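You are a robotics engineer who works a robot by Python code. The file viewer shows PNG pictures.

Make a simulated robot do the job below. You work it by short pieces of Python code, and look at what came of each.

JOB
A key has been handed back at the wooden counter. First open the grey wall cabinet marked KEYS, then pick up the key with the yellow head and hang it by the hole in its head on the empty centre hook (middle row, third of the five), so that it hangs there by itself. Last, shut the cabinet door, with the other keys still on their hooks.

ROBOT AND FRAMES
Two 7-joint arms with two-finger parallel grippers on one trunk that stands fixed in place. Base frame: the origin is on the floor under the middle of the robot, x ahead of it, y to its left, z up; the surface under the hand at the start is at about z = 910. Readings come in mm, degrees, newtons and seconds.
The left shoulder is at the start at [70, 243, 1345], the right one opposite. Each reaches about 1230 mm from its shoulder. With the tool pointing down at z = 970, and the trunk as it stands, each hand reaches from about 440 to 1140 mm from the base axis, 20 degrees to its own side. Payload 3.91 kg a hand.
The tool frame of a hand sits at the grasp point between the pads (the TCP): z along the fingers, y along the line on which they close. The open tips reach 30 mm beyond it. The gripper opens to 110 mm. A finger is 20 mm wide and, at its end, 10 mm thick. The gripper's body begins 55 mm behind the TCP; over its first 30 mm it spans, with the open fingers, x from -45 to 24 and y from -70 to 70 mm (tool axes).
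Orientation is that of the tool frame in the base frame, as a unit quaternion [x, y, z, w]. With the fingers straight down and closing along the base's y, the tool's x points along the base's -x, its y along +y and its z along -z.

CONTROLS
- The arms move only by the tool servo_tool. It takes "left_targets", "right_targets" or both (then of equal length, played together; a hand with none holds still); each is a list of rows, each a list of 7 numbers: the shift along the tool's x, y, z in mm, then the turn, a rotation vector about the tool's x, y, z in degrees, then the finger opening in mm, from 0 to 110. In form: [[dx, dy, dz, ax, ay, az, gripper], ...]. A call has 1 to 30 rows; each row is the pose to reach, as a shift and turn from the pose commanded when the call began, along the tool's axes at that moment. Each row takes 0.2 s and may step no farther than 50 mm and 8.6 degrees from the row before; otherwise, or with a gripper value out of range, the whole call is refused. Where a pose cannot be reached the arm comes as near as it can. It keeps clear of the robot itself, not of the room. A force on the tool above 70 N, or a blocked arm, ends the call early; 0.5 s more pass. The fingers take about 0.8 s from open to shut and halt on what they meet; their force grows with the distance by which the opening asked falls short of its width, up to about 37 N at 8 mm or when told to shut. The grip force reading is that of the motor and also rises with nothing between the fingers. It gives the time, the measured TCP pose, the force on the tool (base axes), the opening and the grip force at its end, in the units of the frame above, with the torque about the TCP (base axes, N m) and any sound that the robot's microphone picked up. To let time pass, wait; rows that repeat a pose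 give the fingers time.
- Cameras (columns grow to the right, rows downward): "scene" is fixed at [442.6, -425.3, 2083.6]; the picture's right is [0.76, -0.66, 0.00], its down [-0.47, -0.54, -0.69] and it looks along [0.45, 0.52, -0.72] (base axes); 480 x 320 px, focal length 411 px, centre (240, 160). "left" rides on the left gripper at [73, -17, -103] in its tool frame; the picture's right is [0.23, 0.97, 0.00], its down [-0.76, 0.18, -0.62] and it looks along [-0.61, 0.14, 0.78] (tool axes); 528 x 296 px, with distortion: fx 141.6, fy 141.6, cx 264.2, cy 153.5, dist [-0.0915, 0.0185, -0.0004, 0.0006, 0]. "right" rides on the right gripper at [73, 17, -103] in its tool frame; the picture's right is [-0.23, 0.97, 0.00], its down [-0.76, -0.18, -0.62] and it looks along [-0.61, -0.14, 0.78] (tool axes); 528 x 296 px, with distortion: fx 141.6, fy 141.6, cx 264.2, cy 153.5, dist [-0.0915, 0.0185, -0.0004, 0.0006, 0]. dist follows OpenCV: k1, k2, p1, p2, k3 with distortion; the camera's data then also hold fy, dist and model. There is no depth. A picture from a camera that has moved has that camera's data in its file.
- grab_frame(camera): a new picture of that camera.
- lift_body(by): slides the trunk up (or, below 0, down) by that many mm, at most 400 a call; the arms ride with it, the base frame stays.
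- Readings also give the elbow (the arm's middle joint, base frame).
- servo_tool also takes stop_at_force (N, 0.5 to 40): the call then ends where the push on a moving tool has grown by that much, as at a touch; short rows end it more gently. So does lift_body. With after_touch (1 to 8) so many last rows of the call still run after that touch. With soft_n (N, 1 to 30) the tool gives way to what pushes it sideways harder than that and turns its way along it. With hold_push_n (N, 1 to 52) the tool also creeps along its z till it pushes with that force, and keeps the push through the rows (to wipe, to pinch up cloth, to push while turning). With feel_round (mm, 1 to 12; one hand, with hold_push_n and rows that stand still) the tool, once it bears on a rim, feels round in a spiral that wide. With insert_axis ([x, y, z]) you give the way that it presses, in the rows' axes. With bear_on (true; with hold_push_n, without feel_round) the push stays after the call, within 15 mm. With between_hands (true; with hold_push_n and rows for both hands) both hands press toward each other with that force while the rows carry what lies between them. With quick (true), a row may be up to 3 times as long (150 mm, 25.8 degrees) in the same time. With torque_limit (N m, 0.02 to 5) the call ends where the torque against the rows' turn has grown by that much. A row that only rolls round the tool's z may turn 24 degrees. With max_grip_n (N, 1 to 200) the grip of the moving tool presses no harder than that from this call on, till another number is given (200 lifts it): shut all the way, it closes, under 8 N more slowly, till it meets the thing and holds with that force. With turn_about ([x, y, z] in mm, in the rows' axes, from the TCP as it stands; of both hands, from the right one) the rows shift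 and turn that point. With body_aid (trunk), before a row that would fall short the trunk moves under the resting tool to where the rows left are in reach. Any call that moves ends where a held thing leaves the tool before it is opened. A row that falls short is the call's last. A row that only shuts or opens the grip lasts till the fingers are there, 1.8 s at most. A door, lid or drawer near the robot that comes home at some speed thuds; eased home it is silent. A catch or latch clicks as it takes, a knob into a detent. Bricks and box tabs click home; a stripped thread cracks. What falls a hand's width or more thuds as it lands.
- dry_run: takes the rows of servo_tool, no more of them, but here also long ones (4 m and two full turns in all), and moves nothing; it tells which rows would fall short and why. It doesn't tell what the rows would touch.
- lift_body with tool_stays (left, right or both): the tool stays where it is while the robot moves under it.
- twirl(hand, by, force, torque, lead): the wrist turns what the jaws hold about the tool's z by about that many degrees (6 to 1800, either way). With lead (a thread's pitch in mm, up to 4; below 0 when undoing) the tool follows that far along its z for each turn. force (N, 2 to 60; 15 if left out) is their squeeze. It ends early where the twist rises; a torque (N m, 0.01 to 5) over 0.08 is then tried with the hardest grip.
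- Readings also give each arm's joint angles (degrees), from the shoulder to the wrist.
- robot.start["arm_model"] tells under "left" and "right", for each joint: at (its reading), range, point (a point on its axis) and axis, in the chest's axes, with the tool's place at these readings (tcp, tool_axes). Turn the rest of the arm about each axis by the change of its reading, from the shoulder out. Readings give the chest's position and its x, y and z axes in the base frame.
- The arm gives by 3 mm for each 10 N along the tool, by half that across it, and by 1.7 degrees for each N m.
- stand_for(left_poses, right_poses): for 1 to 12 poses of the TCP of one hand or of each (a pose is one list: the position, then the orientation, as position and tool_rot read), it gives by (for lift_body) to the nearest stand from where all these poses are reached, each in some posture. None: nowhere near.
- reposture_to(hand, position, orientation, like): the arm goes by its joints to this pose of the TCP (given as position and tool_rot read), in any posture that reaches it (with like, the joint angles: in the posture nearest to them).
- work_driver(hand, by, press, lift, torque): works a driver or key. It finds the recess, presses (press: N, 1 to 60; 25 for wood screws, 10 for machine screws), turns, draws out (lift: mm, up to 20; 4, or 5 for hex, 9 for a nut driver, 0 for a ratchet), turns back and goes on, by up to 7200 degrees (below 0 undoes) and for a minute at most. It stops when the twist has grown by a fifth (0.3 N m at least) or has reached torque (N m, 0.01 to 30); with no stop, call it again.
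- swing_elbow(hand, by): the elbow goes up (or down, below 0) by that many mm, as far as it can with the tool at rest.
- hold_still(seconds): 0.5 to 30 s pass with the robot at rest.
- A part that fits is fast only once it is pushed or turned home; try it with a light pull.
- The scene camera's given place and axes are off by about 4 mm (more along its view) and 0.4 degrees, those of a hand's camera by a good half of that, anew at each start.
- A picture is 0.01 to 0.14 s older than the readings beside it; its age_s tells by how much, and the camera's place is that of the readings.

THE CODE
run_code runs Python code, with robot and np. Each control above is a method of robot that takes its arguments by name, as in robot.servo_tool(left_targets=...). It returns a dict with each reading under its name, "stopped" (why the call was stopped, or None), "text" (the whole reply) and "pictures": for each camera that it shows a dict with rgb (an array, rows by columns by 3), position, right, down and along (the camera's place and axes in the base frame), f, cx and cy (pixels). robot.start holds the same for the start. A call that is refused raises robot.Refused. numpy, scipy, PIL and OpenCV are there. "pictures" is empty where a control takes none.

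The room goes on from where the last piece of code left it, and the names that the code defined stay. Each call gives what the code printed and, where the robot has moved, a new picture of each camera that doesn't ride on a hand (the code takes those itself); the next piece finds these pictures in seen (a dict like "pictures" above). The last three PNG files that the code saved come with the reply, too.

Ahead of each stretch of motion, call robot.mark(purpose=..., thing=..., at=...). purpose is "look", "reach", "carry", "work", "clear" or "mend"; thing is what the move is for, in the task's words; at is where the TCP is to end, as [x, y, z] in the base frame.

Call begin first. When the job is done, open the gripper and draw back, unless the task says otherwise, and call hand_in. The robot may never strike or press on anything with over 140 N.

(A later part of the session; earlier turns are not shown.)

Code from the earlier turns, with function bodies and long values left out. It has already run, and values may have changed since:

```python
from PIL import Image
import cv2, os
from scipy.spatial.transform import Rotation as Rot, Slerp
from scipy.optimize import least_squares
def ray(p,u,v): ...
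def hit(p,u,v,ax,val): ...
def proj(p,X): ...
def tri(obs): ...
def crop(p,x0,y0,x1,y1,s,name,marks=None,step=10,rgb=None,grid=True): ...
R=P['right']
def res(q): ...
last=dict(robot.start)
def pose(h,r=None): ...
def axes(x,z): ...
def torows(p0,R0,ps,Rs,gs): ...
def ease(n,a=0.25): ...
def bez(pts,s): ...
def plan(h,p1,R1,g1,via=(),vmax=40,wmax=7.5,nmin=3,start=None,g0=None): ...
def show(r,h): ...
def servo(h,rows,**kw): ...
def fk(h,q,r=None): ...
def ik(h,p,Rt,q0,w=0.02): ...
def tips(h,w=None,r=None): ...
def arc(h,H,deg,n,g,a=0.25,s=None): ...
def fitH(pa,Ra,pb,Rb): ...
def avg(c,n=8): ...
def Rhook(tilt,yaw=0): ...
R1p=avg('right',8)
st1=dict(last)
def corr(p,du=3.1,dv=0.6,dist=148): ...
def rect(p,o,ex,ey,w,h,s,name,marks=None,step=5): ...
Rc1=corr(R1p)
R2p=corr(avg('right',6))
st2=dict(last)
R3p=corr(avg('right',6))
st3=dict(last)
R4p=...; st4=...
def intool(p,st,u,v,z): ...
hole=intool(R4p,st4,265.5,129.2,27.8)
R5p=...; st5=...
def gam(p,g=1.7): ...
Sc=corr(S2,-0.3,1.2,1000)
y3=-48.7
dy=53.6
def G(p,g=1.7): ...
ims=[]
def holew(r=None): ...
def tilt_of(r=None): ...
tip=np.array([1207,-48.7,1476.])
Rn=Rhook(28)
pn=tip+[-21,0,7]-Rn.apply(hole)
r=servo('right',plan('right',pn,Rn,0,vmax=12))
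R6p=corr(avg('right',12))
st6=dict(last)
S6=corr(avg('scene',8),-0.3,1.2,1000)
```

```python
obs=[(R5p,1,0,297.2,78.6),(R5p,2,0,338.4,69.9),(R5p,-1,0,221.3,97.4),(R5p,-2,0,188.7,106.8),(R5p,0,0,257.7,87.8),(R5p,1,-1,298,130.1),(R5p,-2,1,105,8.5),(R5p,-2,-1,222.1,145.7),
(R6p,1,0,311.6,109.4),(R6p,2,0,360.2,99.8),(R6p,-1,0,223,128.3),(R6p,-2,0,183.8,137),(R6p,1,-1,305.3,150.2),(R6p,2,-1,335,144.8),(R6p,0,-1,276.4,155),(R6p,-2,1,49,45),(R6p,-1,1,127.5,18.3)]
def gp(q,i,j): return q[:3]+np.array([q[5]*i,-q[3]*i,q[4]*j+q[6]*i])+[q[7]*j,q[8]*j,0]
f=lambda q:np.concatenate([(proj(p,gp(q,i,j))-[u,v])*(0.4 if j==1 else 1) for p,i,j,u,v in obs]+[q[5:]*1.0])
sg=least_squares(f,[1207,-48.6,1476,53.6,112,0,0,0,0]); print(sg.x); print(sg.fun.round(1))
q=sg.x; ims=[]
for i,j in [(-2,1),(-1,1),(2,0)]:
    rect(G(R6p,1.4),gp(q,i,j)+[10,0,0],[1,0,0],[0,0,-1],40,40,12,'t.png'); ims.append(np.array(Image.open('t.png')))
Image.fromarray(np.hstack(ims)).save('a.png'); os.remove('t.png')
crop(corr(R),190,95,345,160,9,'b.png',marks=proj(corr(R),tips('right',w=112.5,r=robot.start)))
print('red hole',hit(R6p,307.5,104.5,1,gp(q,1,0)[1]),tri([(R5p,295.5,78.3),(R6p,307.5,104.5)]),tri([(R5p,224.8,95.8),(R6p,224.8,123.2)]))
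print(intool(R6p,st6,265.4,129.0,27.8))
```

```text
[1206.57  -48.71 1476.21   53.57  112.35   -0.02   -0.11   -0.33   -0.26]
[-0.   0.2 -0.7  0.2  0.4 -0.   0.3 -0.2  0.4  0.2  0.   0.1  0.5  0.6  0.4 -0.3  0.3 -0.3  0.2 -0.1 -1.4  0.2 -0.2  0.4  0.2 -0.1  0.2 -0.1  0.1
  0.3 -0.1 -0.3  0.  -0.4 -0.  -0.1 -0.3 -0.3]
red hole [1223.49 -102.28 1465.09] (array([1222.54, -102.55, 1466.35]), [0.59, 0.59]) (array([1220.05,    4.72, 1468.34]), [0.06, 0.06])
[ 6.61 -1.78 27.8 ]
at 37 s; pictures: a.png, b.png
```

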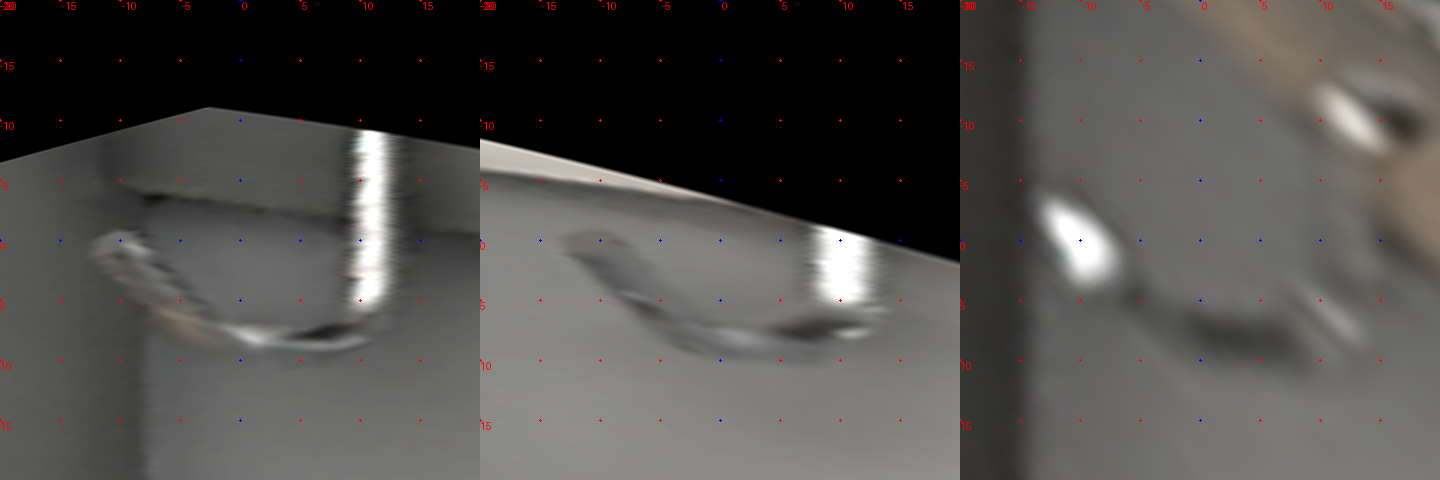

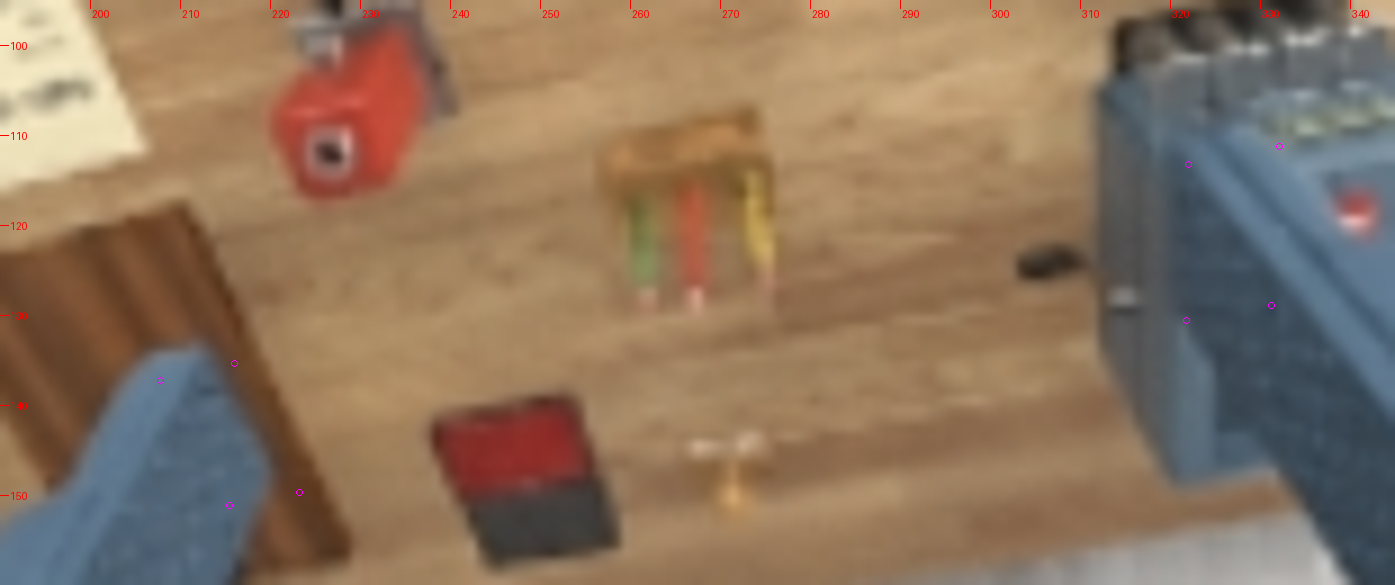

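```python
def raw(p): return corr(p,-3.1,-0.6)
for n,p,st in [('R',R,robot.start),('1',R1p,st1),('2',raw(R2p),st2),('3',raw(R3p),st3),('4',raw(R4p),st4),('5',raw(R5p),st5),('6',raw(R6p),st6)]:
    pp,Rr=pose('right',st); print(n,Rr.inv().apply(p['position']-pp),Rr.inv().apply(p['along'])*100,Rr.inv().apply(p['right'])*100)
for i in range(3):
    g=robot.grab_frame(camera='right'); print(g['pictures']['right']['position'],g['pictures']['right']['along']*100,[k for k in g])
print(g['text']); print(r['pictures'].keys())
```

```text
R [  74.23   15.95 -102.1 ] [-60.57 -14.1   78.3 ] [-22.64  97.41   0.02]
1 [  71.71   18.19 -102.79] [-60.75 -14.1   78.18] [-22.82  97.36  -0.17]
2 [  73.34   17.18 -102.56] [-60.58 -14.43  78.23] [-23.07  97.3    0.08]
3 [  73.4    17.12 -102.51] [-60.61 -14.49  78.2 ] [-23.21  97.27   0.03]
4 [  74.01   17.52 -104.31] [-60.65 -14.27  78.23] [-23.11  97.29  -0.18]
5 [  73.44   17.8  -104.02] [-60.6  -14.24  78.26] [-22.72  97.38   0.12]
6 [  74.5    16.13 -101.95] [-60.61 -14.12  78.26] [-22.63  97.41   0.07]
[1103.4  -66.5 1605.7] [ 41.1   13.95 -90.08] ['stopped', 'text', 'taken', 'pictures']
[1103.4  -66.5 1605.7] [ 41.1   13.95 -90.08] ['stopped', 'text', 'taken', 'pictures']
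[1103.4  -66.5 1605.7] [ 41.1   13.95 -90.08] ['stopped', 'text', 'taken', 'pictures']
taken
dict_keys([])
at 37 s; pictures: none, as the robot has not moved
```

```python
pp,Rr=pose('right',st1)
camT=Rr.inv().apply(Rc1['position']-pp)
al=np.array([-.6063,-.1425,.7824]); ri=np.array([-.2288,.9735,0.0]); dn=np.cross(al,ri)
CT=dict(R6p); CT.update(position=camT,along=al,right=ri,down=dn)   # camera in the tool frame
print(camT,dn)
print('finger corners at 110',proj(CT,[[10,-56.2,30],[-10,-56.2,30],[10,56.2,30]]))
print('at 22',proj(CT,[[10,-12.3,30],[10,12.3,30]]))
hole=hit(CT,265.4,129.1,2,27.8); print('hole',hole)
def toolpose_from_cam(p):
    A=np.stack([p['right'],p['down'],p['along']],1); B=np.stack([ri,dn,al],1)
    Rr=Rot.from_matrix(A@B.T); return p['position']-Rr.apply(camT),Rr
pv,Rv=toolpose_from_cam(R6p); tip=q[:3].copy()
print('hole-tip',pv+Rv.apply(hole)-tip)
def hook_rows(pv,Rv,wps,g=0):
    Rs=[Rhook(w[3]) for w in wps]; ps=[tip+np.array(w[:3])-Rk.apply(hole) for w,Rk in zip(wps,Rs)]
    return torows(pv,Rv,ps,Rs,[g]*len(ps)),ps[-1],Rs[-1]
d0=pv+Rv.apply(hole)-tip; d1=np.array([-4.6,0,4.2])
wps=[[*(d0+(d1-d0)*k),28+2*k] for k in (0.15,0.45,0.75,0.93,1,1)]
rows,pe,Re=hook_rows(pv,Rv,wps)
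print('camera will be at',pe+Re.apply(camT))
robot.mark(purpose='carry',thing='key with the yellow head',at=pe.tolist())
r=servo('right',rows,stop_at_force=4)
R7p=corr(avg('right',12)); st7=dict(last); S7=corr(avg('scene',6),-0.3,1.2,1000)
def camat(p,Rr,rgb):
    c=dict(CT); c.update(position=p+Rr.apply(camT),along=Rr.apply(al),right=Rr.apply(ri),down=Rr.apply(dn),rgb=rgb); return c
C7=camat(pe,Re,R7p['rgb'])
allt=[gp(q,i,j) for j in(0,-1,1) for i in range(-2,3)]
print(proj(C7,allt))
crop(C7,165,80,385,180,7,'a.png',marks=proj(C7,allt),rgb=gam(C7,1.5))
crop(C7,210,95,330,170,12,'b.png',marks=proj(C7,allt),step=5,rgb=gam(C7))
crop(C7,20,0,170,80,9,'c.png',marks=proj(C7,allt),step=5,rgb=gam(C7,1.4))
```

```text
[  72.92   15.15 -102.4 ] [-0.76 -0.18 -0.62]
finger corners at 110 [[213.59 133.48]
 [221.01 147.91]
 [319.65 110.78]]
at 22 [[252.27 124.82]
 [275.72 119.79]]
hole [ 3.19  0.04 27.8 ]
hole-tip [-19.37  -0.06   8.08]
camera will be at [1124.08  -63.83 1605.9 ]
clock: 39.0
left_position: [911.3, 159.5, 1427.5]
left_tool_rot: [0.579, 0.521, -0.463, 0.423]
left_force: [3.9, -0.2, 0.5]
left_moment: [-0.05, -0.06, 0.05]
left_gripper_width: 34.2
left_grasp_force: 36.9
left_joint angles: [119.5, 38.9, -124.9, 77.7, -164.0, -64.4, -95.3]
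left_elbow: [465.5, 556.4, 1543.9]
right_position: [1174.6, -50.4, 1489.3]
right_tool_rot: [0.866, -0.001, 0.5, -0.001]
right_force: [0.1, -0.3, 0.8]
right_moment: [0.0, 0.0, 0.02]
right_gripper_width: 22.1
right_grasp_force: 13.4
right_joint angles: [99.6, 12.3, -76.2, 50.7, -131.8, 60.6, 43.6]
right_elbow: [595.5, -322.9, 1445.3]
right joints allow a turn about the tool's z of: [140.0, -220.0]
trunk travel left (down, up): [-790.0, 150.0]
chest position: [16.5, 2.6, 1343.9]
chest axes: [[0.9999, 0.0, -0.0129], [0.0, 1.0, -0.002], [0.0129, 0.002, 0.9999]]
[[ 179.92  146.11]
 [ 219.71  137.22]
 [ 265.64  127.43]
 [ 316.    117.26]
 [ 367.85  107.37]
 [ 222.24  169.02]
 [ 248.77  164.46]
 [ 277.25  159.5 ]
 [ 307.18  154.23]
 [ 337.89  148.73]
 [   1.07   52.21]
 [ 102.49   25.36]
 [ 211.55  -19.64]
 [ 366.38  -91.97]
 [1264.45 -870.96]]
at 39 s; pictures: scene, a.png, b.png, c.png
```

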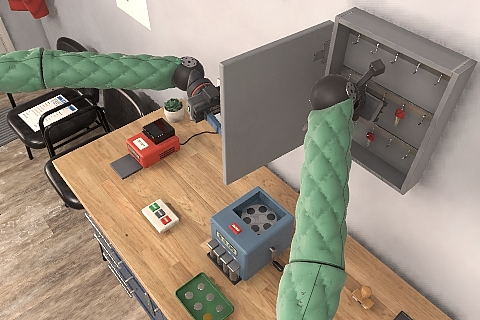

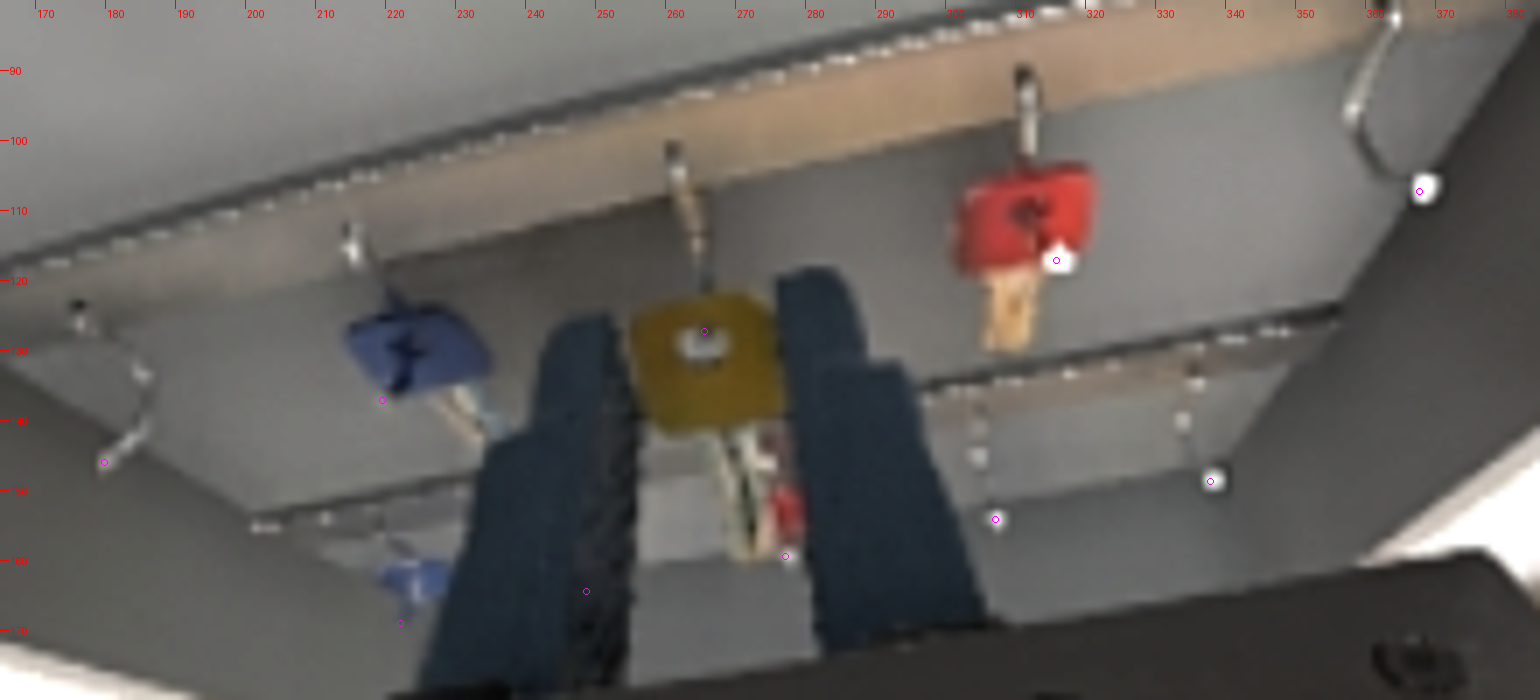

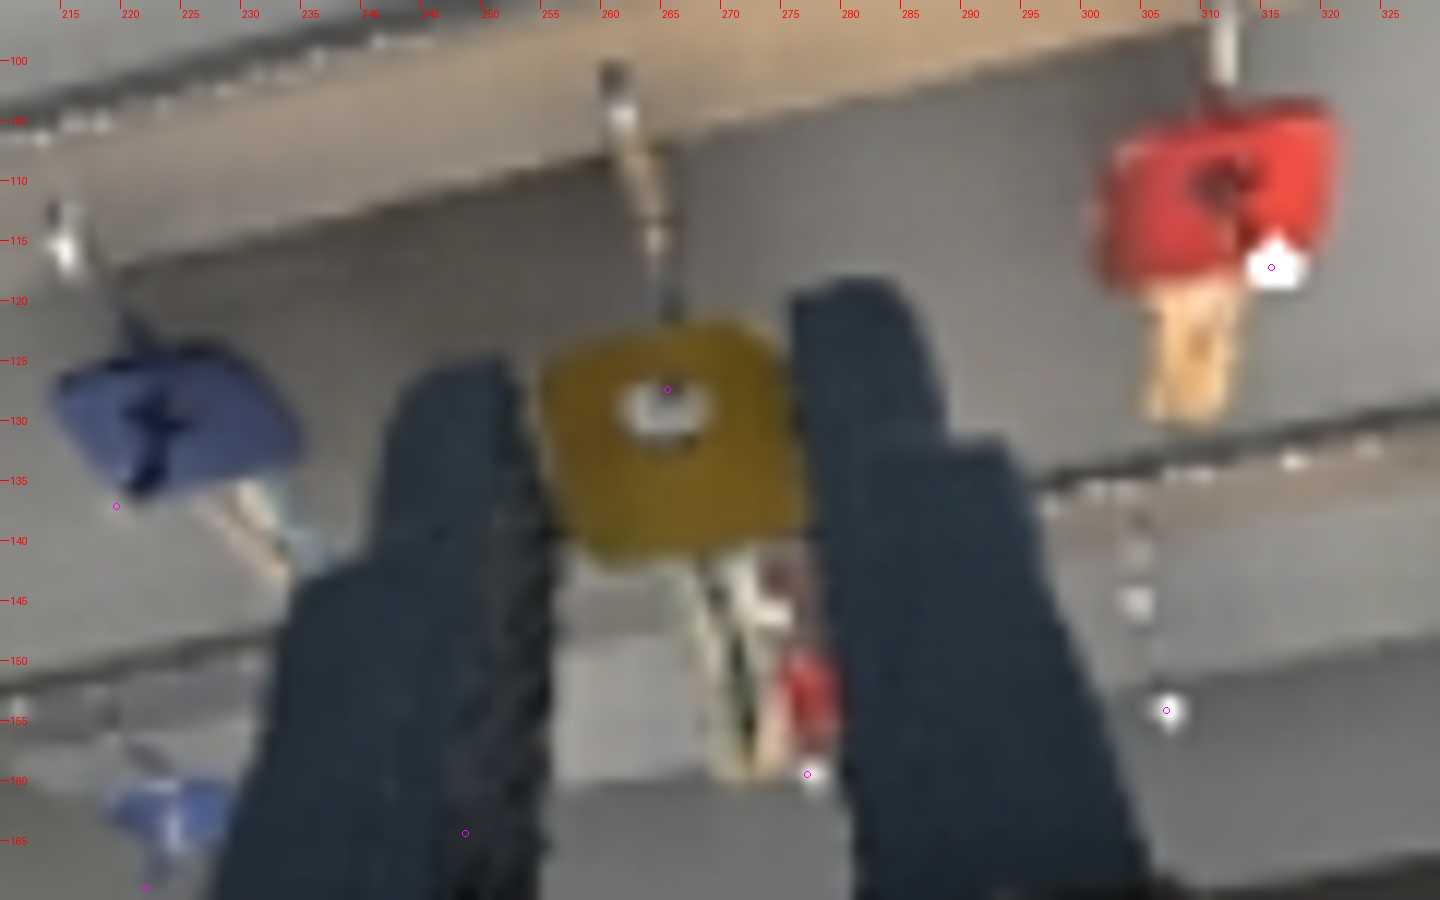

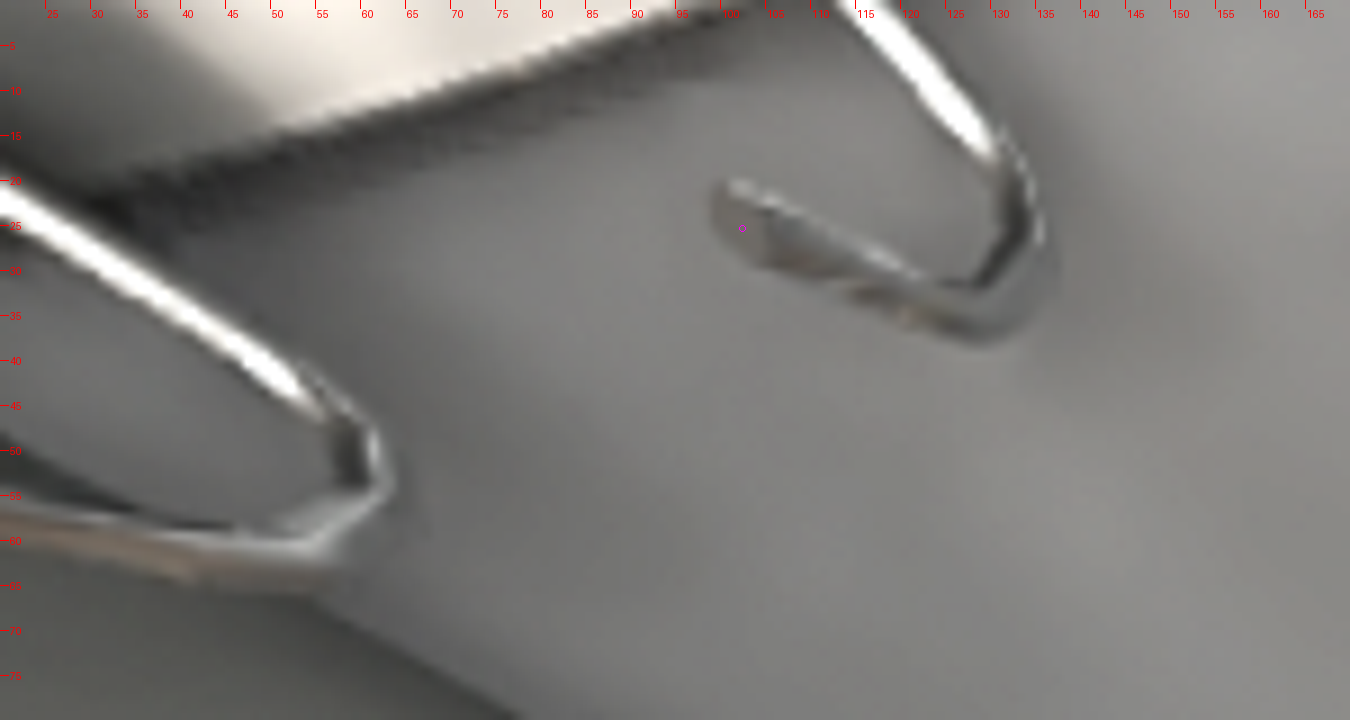

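```python
wps=[[-2.6,-0.3,2.6,30],[-0.6,-0.5,0.8,30],[1.3,-0.5,-1.1,30],[3.0,-0.5,-2.8,30],[4,-0.5,-3.8,30]]
rows,pe2,Re2=hook_rows(pe,Re,wps)
robot.mark(purpose='carry',thing='key with the yellow head',at=pe2.tolist())
r=servo('right',rows,stop_at_force=3)
R8p=corr(avg('right',12))
C8=camat(pe2,Re2,R8p['rgb'])
crop(C8,165,80,385,180,7,'a.png',marks=proj(C8,allt),rgb=gam(C8,1.5))
crop(C8,240,100,295,165,16,'b.png',step=5,rgb=gam(C8,2.0))
print(proj(C8,allt[:5]))
```

```text
clock: 40.4
left_position: [911.3, 159.4, 1427.5]
left_tool_rot: [0.579, 0.521, -0.463, 0.423]
left_force: [3.5, -0.4, 1.0]
left_moment: [0.02, -0.04, 0.03]
left_gripper_width: 34.2
left_grasp_force: 36.9
left_joint angles: [119.5, 38.9, -124.9, 77.7, -164.0, -64.4, -95.3]
left_elbow: [465.5, 556.4, 1543.9]
right_position: [1182.4, -51.1, 1481.8]
right_tool_rot: [0.866, -0.002, 0.499, 0.0]
right_force: [-0.4, 0.1, -0.2]
right_moment: [0.0, -0.01, -0.01]
right_gripper_width: 22.1
right_grasp_force: 13.8
right_joint angles: [99.3, 11.6, -76.2, 48.9, -131.7, 59.5, 42.9]
right_elbow: [598.0, -315.2, 1442.4]
right joints allow a turn about the tool's z of: [140.0, -220.0]
trunk travel left (down, up): [-790.0, 150.0]
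chest position: [16.5, 2.6, 1343.9]
chest axes: [[0.9999, 0.0, -0.013], [0.0, 1.0, -0.002], [0.013, 0.002, 0.9999]]
[[173.76 150.2 ]
 [215.62 141.  ]
 [264.66 130.69]
 [318.89 119.87]
 [374.7  109.31]]
at 40 s; pictures: scene, a.png, b.png
```

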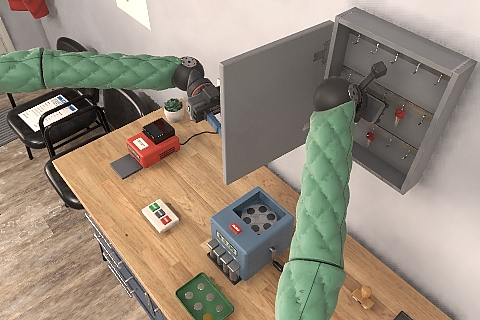

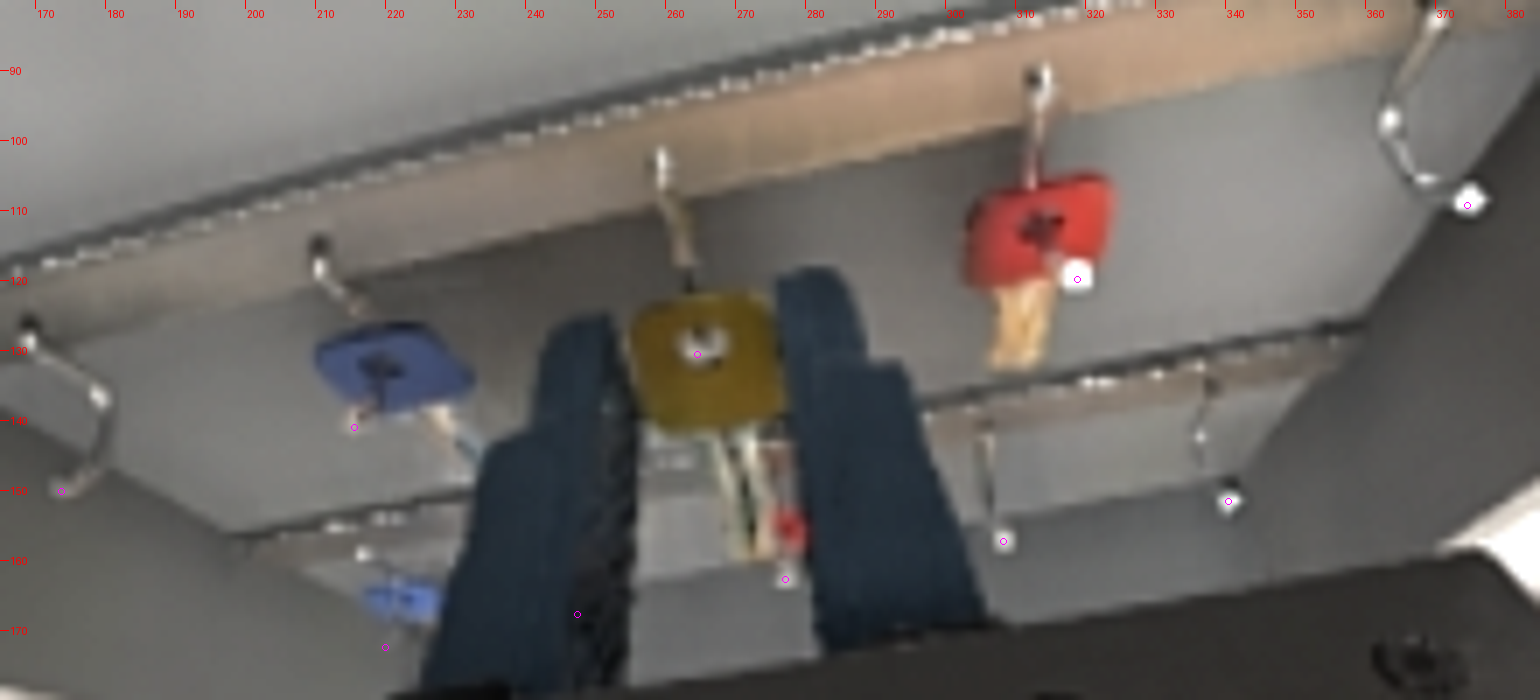

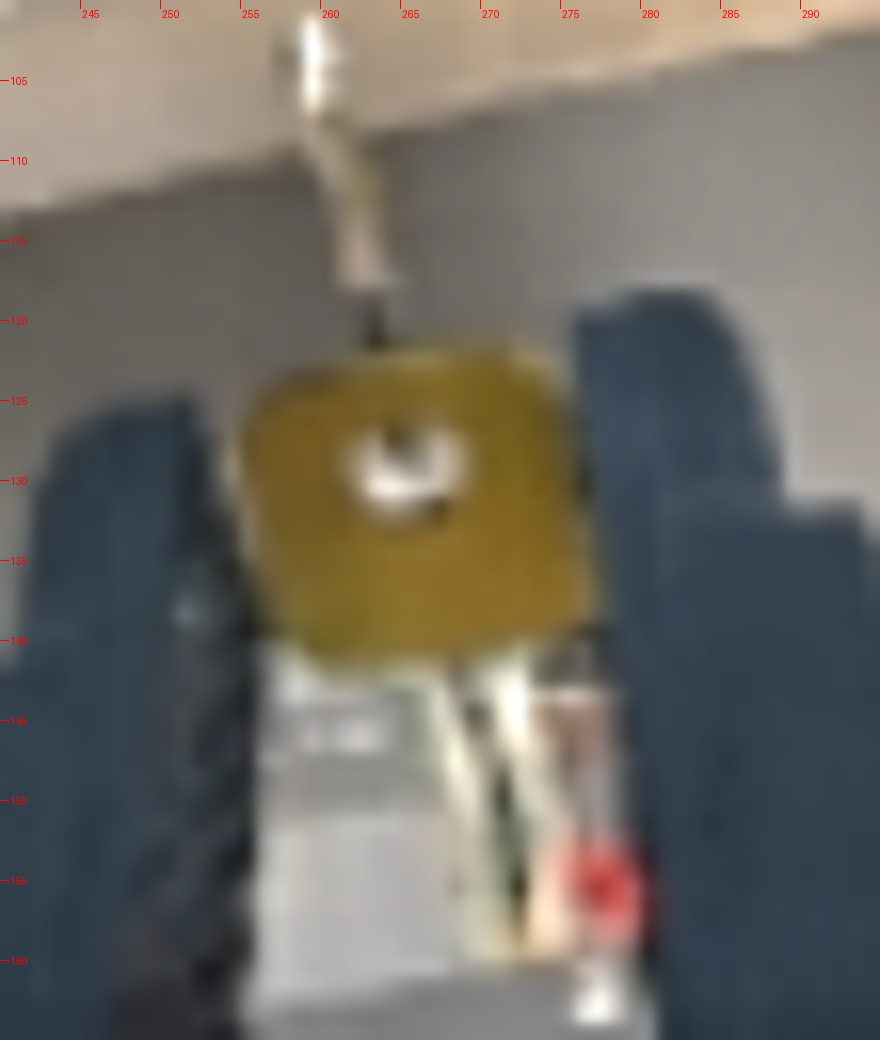

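```python
wps=[[5.6,-0.4,-5.1,28.5],[7.2,-0.3,-6.3,26],[8.8,-0.3,-7.1,23],[10.3,-0.3,-7.5,20],[11.5,-0.3,-7.7,17.5],[12.3,-0.3,-7.8,16]]
rows,pe3,Re3=hook_rows(pe2,Re2,wps)
robot.mark(purpose='carry',thing='key with the yellow head',at=pe3.tolist())
r=servo('right',rows,stop_at_force=3)
R9p=corr(avg('right',12))
C9=camat(pe3,Re3,R9p['rgb'])
crop(C9,150,70,400,190,6,'a.png',marks=proj(C9,allt),rgb=gam(C9,1.5))
crop(C9,240,100,295,165,16,'b.png',step=5,rgb=gam(C9,2.0))
print(proj(C9,allt[:5]))
S9=avg('scene',6); crop(S9,350,65,430,135,13,'c.png')
```

```text
clock: 41.5
left_position: [911.3, 159.6, 1427.5]
left_tool_rot: [0.579, 0.521, -0.463, 0.423]
left_force: [3.9, 0.2, 1.3]
left_moment: [-0.06, -0.09, 0.04]
left_gripper_width: 34.2
left_grasp_force: 37.1
left_joint angles: [119.5, 38.9, -124.9, 77.6, -164.0, -64.5, -95.3]
left_elbow: [465.5, 556.4, 1543.9]
right_position: [1184.2, -50.8, 1478.7]
right_tool_rot: [0.852, -0.003, 0.523, -0.001]
right_force: [-0.2, 0.9, -0.2]
right_moment: [0.03, 0.0, 0.01]
right_gripper_width: 22.1
right_grasp_force: 13.9
right_joint angles: [98.7, 12.4, -77.0, 50.6, -134.8, 57.2, 45.8]
right_elbow: [600.9, -324.8, 1433.8]
right joints allow a turn about the tool's z of: [140.0, -220.0]
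trunk travel left (down, up): [-790.0, 150.0]
chest position: [16.4, 2.8, 1343.9]
chest axes: [[0.9999, -0.0001, -0.0129], [0.0001, 1.0, -0.0021], [0.0129, 0.0021, 0.9999]]
stopped in row 3 (right hand): the force on the tool changed by as much as was asked; the commanded pose now lies on the row's line, as far along as the tool got
[[168.61 152.9 ]
 [212.32 143.41]
 [264.21 132.61]
 [322.03 121.18]
 [381.48 110.02]]
at 42 s; pictures: scene, a.png, b.png, c.png
```

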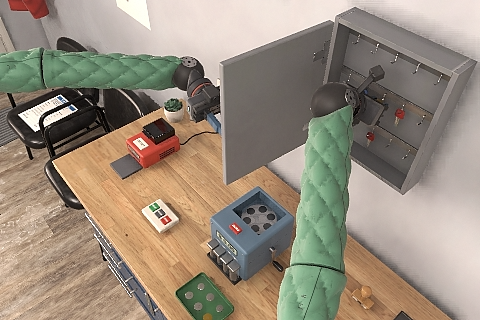

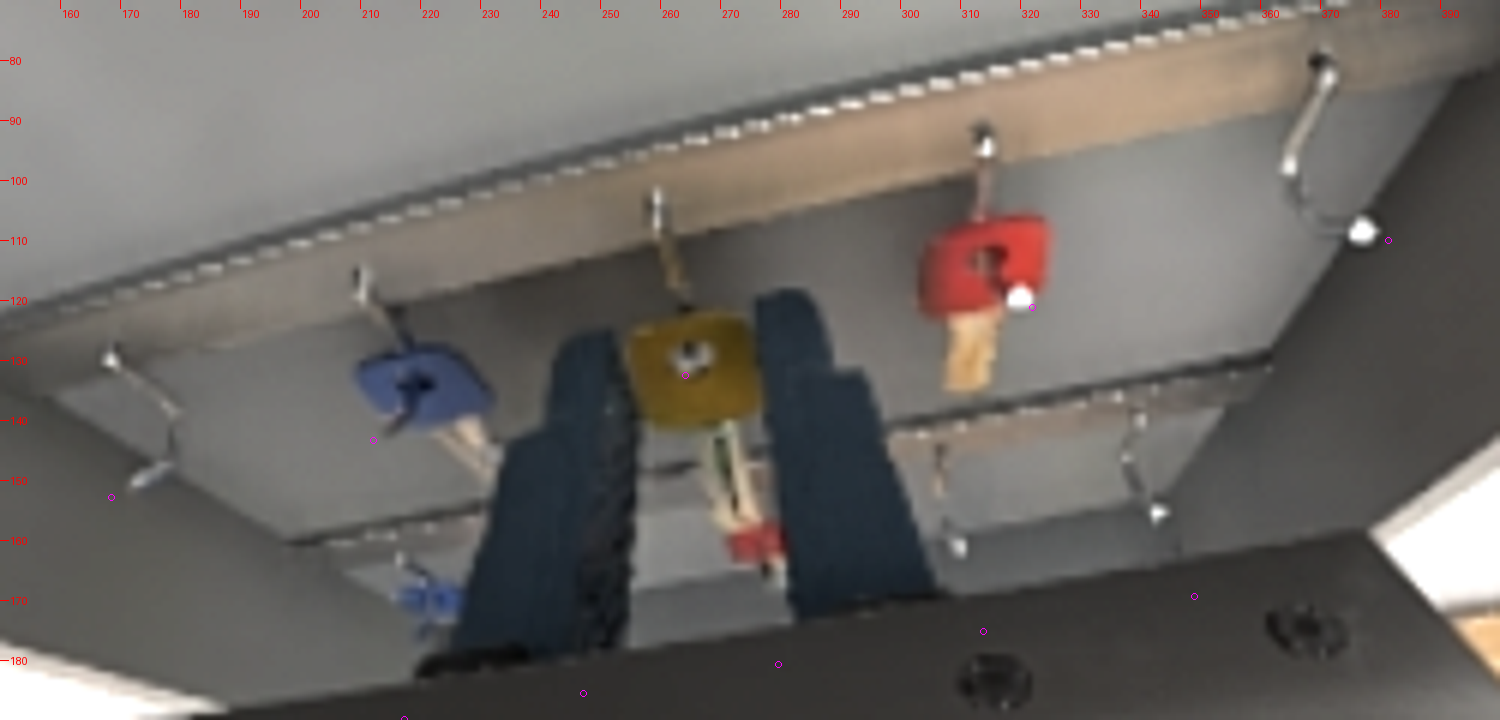

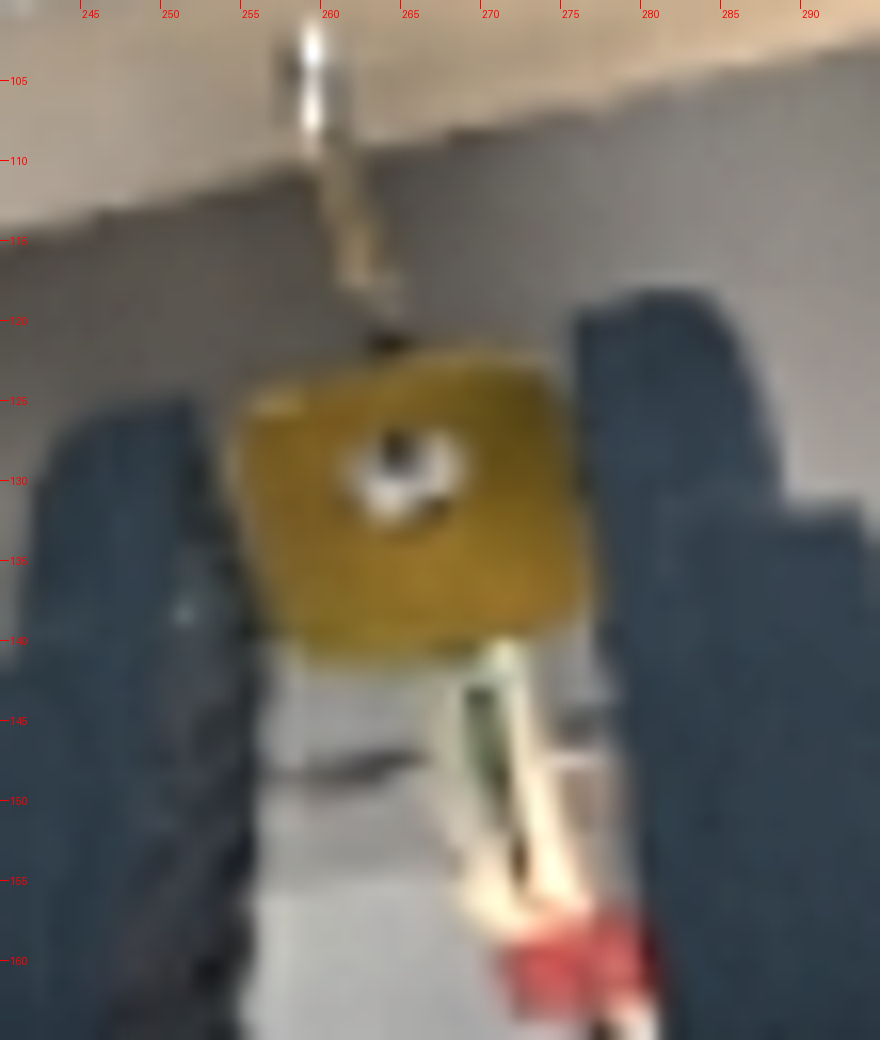

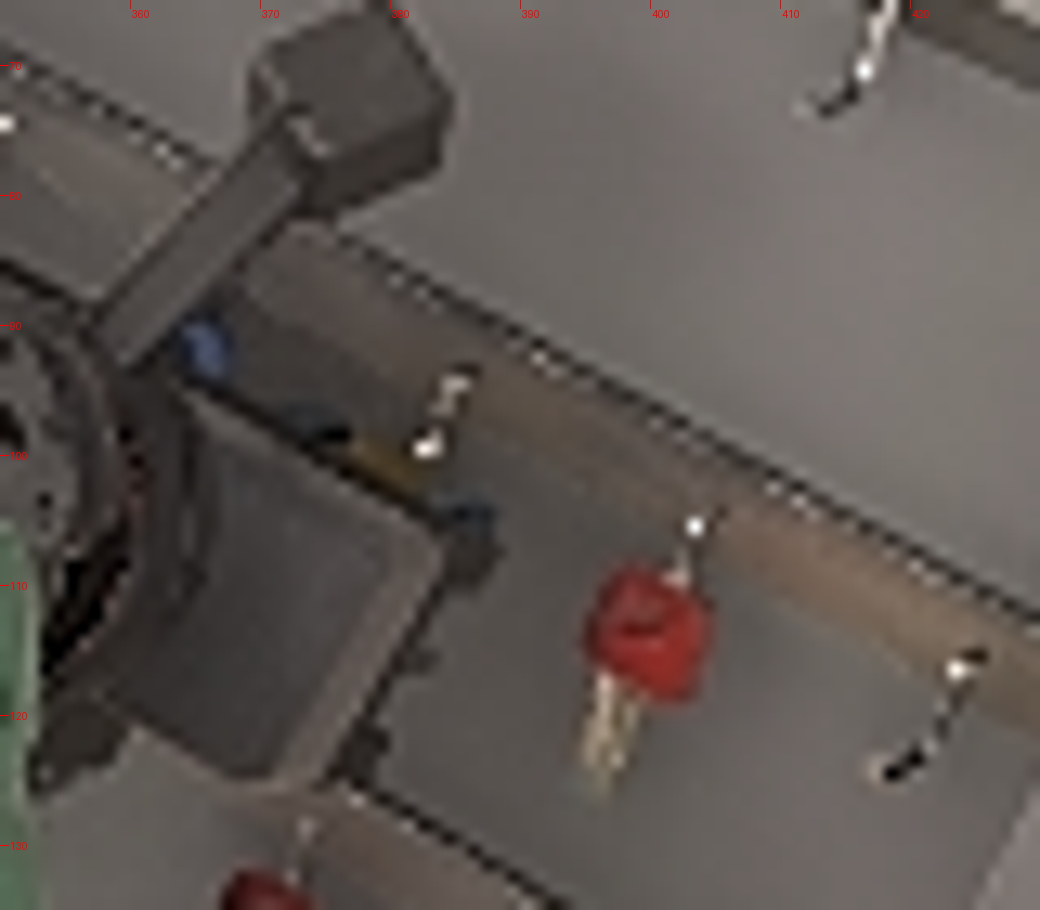

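```python
def fitcam(ob,p_init,R_init):
    def f(x):
        Rr=Rot.from_rotvec(np.radians(x[3:]))*R_init; p=p_init+R_init.apply(hole)+x[:3]-Rr.apply(hole)
        c=camat(p,Rr,None)
        return np.concatenate([(proj(c,gp(q,i,j))-[u,v])/0.35 for i,j,u,v in ob]+[x[3:]/0.2,x[:3]/5])
    s=least_squares(f,np.zeros(6)); x=s.x; Rr=Rot.from_rotvec(np.radians(x[3:]))*R_init; p=p_init+R_init.apply(hole)+x[:3]-Rr.apply(hole)
    print('hole-tip',p+Rr.apply(hole)-tip,'tilt',np.degrees(np.arcsin(-Rr.apply([0,0,1])[2])).round(1),'res',s.fun[:-6].round(1)); return p,Rr
fitcam([(1,0,316.3,117.1),(2,0,368.5,106.8),(-2,0,180,146),(1,-1,307.4,154.2),(2,-1,338.5,148.6),(0,-1,277.7,159.5)],pe,Re)
fitcam([(1,0,318.8,119.2),(2,0,374.8,108.5),(-2,0,174,149.8),(-1,0,216,140.2),(1,-1,308.5,157.2),(2,-1,340.5,151.3),(0,-1,277.4,162.7)],pe2,Re2)
p9,Rr9=fitcam([(1,0,320,119.5),(2,0,377,108.5),(-2,0,173,150.3),(-1,0,215.2,141.2),(1,-1,309.7,161),(2,-1,343,155.5)],*pose('right'))
ims=[]
for c in (R7p,R8p,R9p):
    crop(c,248,115,285,168,14,'t.png',step=5,rgb=gam(c,1.5)); ims.append(np.array(Image.open('t.png')))
Image.fromarray(np.hstack(ims)).save('a.png'); os.remove('t.png')
```

```text
hole-tip [-4.52  0.34  3.74] tilt 30.0 res [ 0.3 -0.4 -0.   0.4 -0.   0.1  0.4 -0.2 -0.5  0.  -0.5 -0.1]
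hole-tip [ 3.34 -0.23 -3.83] tilt 29.9 res [ 0.5 -0.  -0.3  0.3  0.1 -0.3 -0.4  0.6  0.1 -0.5  0.2  0.1 -0.2 -0.6]
hole-tip [ 5.44 -0.   -5.47] tilt 26.8 res [ 0.2 -0.1 -0.2  0.3 -0.2  0.7 -0.1 -0.1  1.  -0.1 -0.5 -1. ]
at 42 s; pictures: a.png
```

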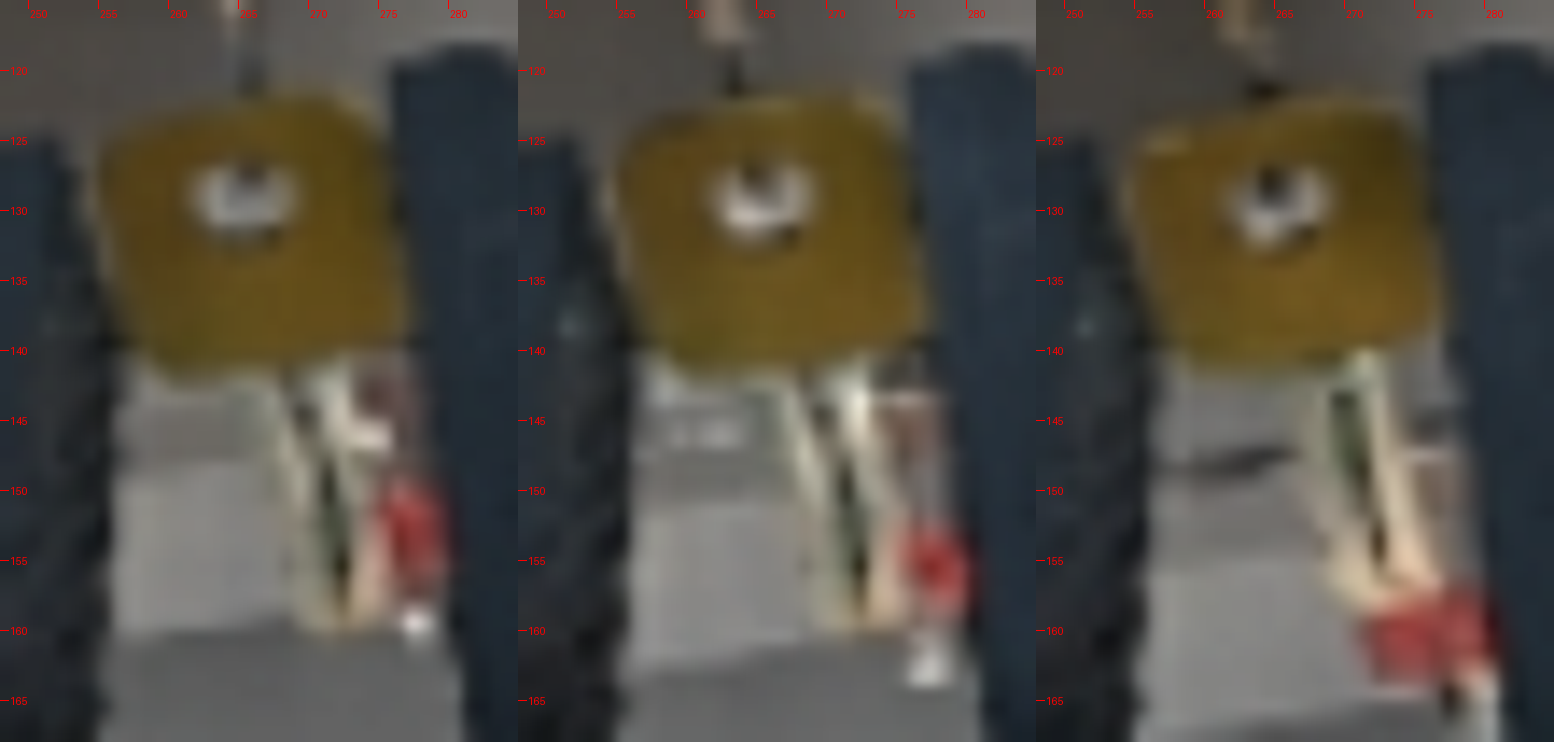

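```python
wps=[[6.4,0,-5.6,26.4],[7.4,0,-5.9,25.8],[8.4,0,-6.3,25.1],[9.4,0,-6.6,24.4],[10.4,0,-6.8,23.7],[11.3,0,-7.0,23.0],[12,0,-7.1,22.6]]
rows,pe4,Re4=hook_rows(p9,Rr9,wps)
print(np.array(rows))
robot.mark(purpose='carry',thing='key with the yellow head',at=pe4.tolist())
r=servo('right',rows,stop_at_force=3)
R10p=corr(avg('right',12))
C10=camat(pe4,Re4,R10p['rgb'])
crop(C10,150,70,400,190,6,'a.png',marks=proj(C10,allt),rgb=gam(C10,1.5))
crop(C10,240,100,295,165,16,'b.png',step=5,rgb=gam(C10,1.7))
print(proj(C10,allt[:5]))
```

```text
[[ 0.13 -0.03  0.94 -0.07  0.39 -0.18  0.  ]
 [ 0.02 -0.02  2.   -0.07  0.99 -0.18  0.  ]
 [-0.23 -0.02  3.12 -0.07  1.69 -0.18  0.  ]
 [-0.38 -0.02  4.2  -0.07  2.39 -0.18  0.  ]
 [-0.45 -0.02  5.24 -0.07  3.09 -0.18  0.  ]
 [-0.56 -0.02  6.19 -0.07  3.79 -0.18  0.  ]
 [-0.52 -0.02  6.9  -0.06  4.19 -0.18  0.  ]]
clock: 43.5
left_position: [911.3, 159.6, 1427.5]
left_tool_rot: [0.579, 0.521, -0.463, 0.423]
left_force: [3.1, -0.5, 0.7]
left_moment: [0.05, 0.03, 0.01]
left_gripper_width: 34.2
left_grasp_force: 36.9
left_joint angles: [119.5, 38.9, -124.9, 77.7, -164.0, -64.5, -95.3]
left_elbow: [465.5, 556.4, 1543.9]
right_position: [1188.4, -49.9, 1475.8]
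right_tool_rot: [0.832, -0.002, 0.555, 0.001]
right_force: [-0.1, -0.5, 0.3]
right_moment: [0.03, -0.01, 0.03]
right_gripper_width: 22.1
right_grasp_force: 13.6
right_joint angles: [98.1, 13.1, -77.9, 52.1, -139.3, 54.2, 49.5]
right_elbow: [599.7, -331.1, 1427.3]
right joints allow a turn about the tool's z of: [140.0, -230.0]
trunk travel left (down, up): [-790.0, 150.0]
chest position: [16.5, 2.6, 1343.9]
chest axes: [[0.9999, 0.0, -0.0129], [0.0, 1.0, -0.002], [0.0129, 0.002, 0.9999]]
stopped in row 7 (right hand): the force on the tool changed by as much as was asked; the commanded pose now lies on the row's line, as far along as the tool got
[[170.09 154.28]
 [213.57 144.98]
 [265.04 134.39]
 [322.27 123.15]
 [381.08 112.12]]
at 44 s; pictures: scene, a.png, b.png
```

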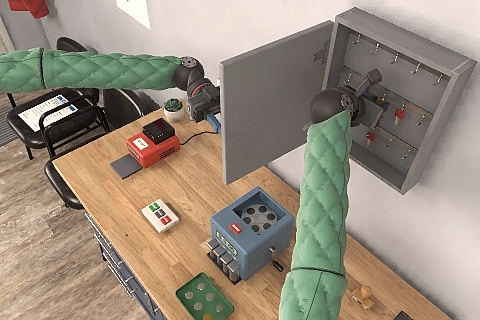

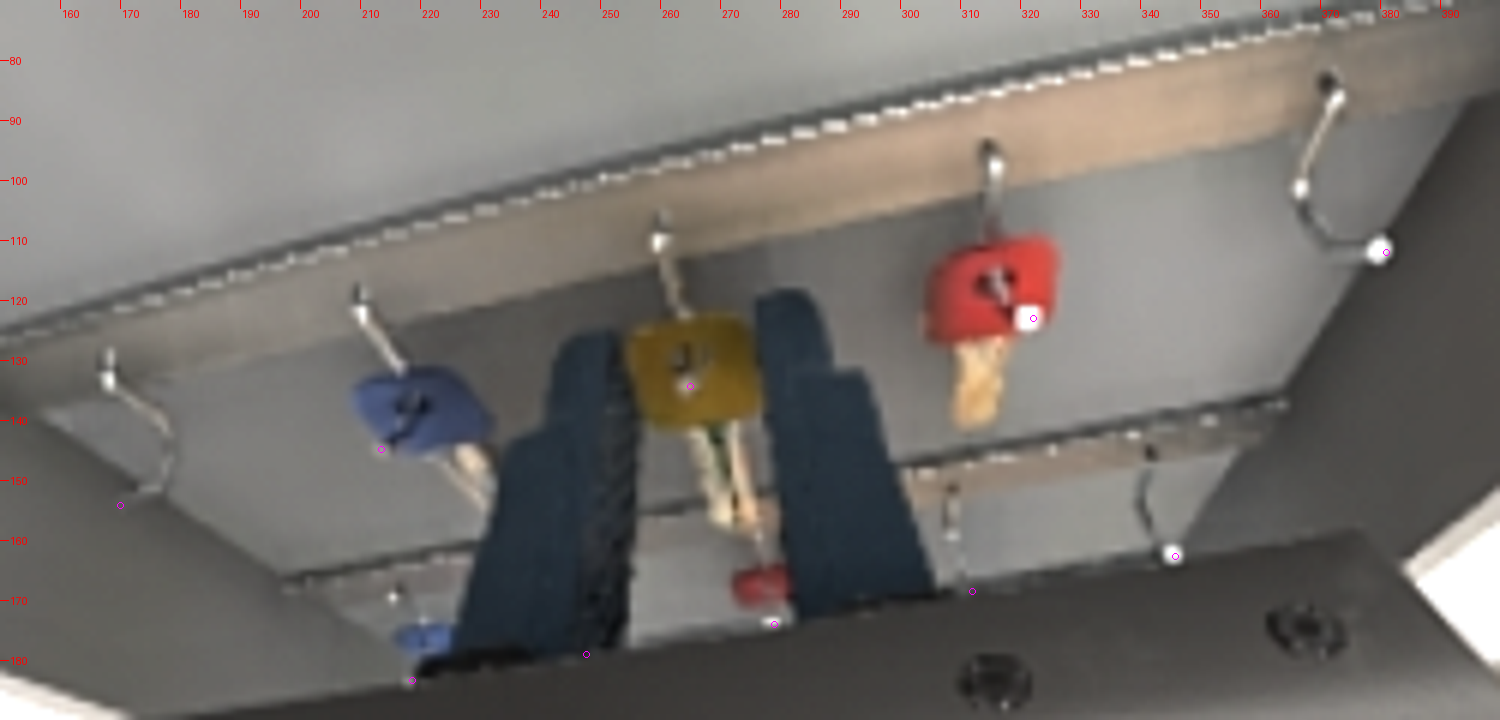

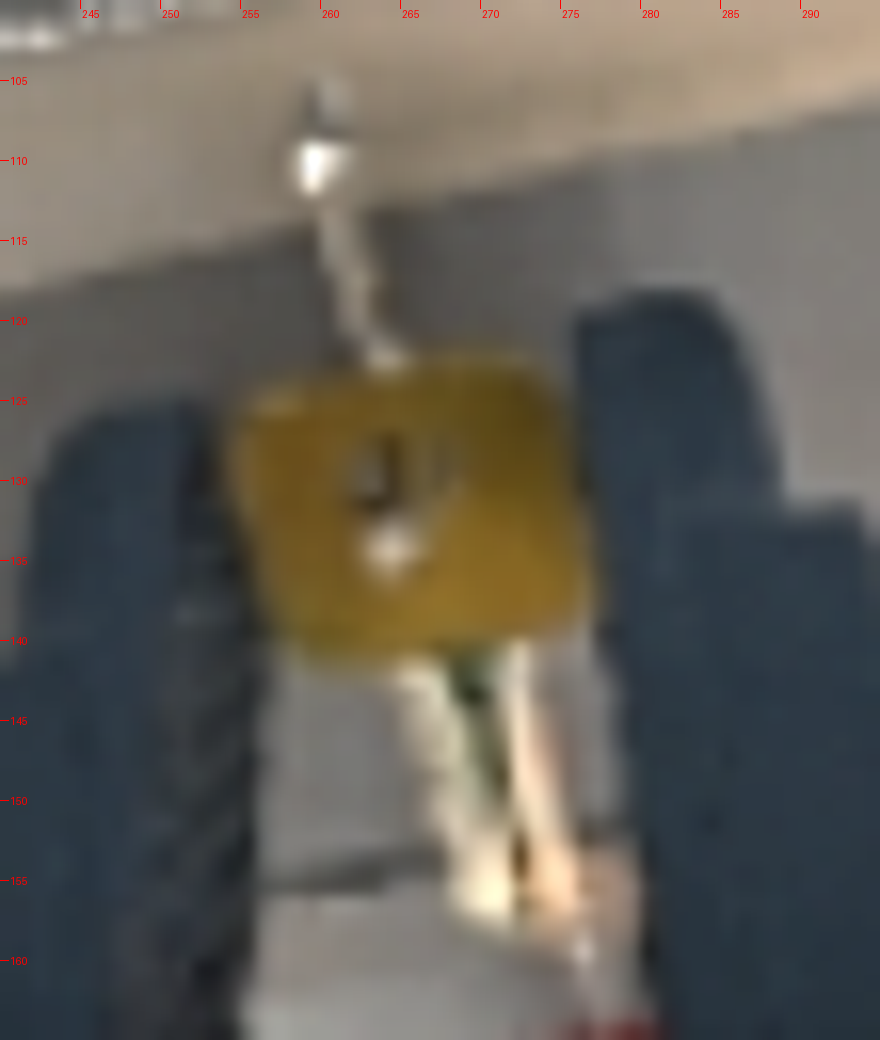

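```python
robot.mark(purpose='clear',thing='key with the yellow head',at=pose('right')[0].tolist())
r=servo('right',[[0,0,0,0,0,0,33]])
R11p=corr(avg('right',4))
crop(R11p,190,85,350,185,9,'a.png',rgb=gam(R11p,1.5))
```

```text
clock: 44.3
left_position: [911.3, 159.4, 1427.5]
left_tool_rot: [0.579, 0.521, -0.463, 0.423]
left_force: [3.7, -0.4, 0.6]
left_mean force: [3.59, -1.06, 0.04]
left_moment: [0.14, 0.08, 0.06]
left_gripper_width: 34.2
left_grasp_force: 37.3
left_joint angles: [119.5, 38.9, -124.9, 77.7, -164.0, -64.4, -95.3]
left_elbow: [465.5, 556.4, 1543.9]
right_position: [1188.5, -49.8, 1476.0]
right_tool_rot: [0.833, 0.001, 0.554, 0.0]
right_force: [-0.2, 0.2, -0.3]
right_mean force: [-0.15, -0.06, -0.04]
right_moment: [0.02, -0.01, -0.01]
right_gripper_width: 33.3
right_grasp_force: 0.1
right_joint angles: [98.0, 13.2, -77.8, 52.1, -139.0, 53.9, 48.9]
right_elbow: [595.8, -331.4, 1427.1]
right joints allow a turn about the tool's z of: [140.0, -230.0]
trunk travel left (down, up): [-790.0, 150.0]
chest position: [16.5, 2.6, 1343.9]
chest axes: [[0.9999, 0.0, -0.0129], [0.0, 1.0, -0.0019], [0.0129, 0.0019, 0.9999]]
at 44 s; pictures: scene, a.png
```

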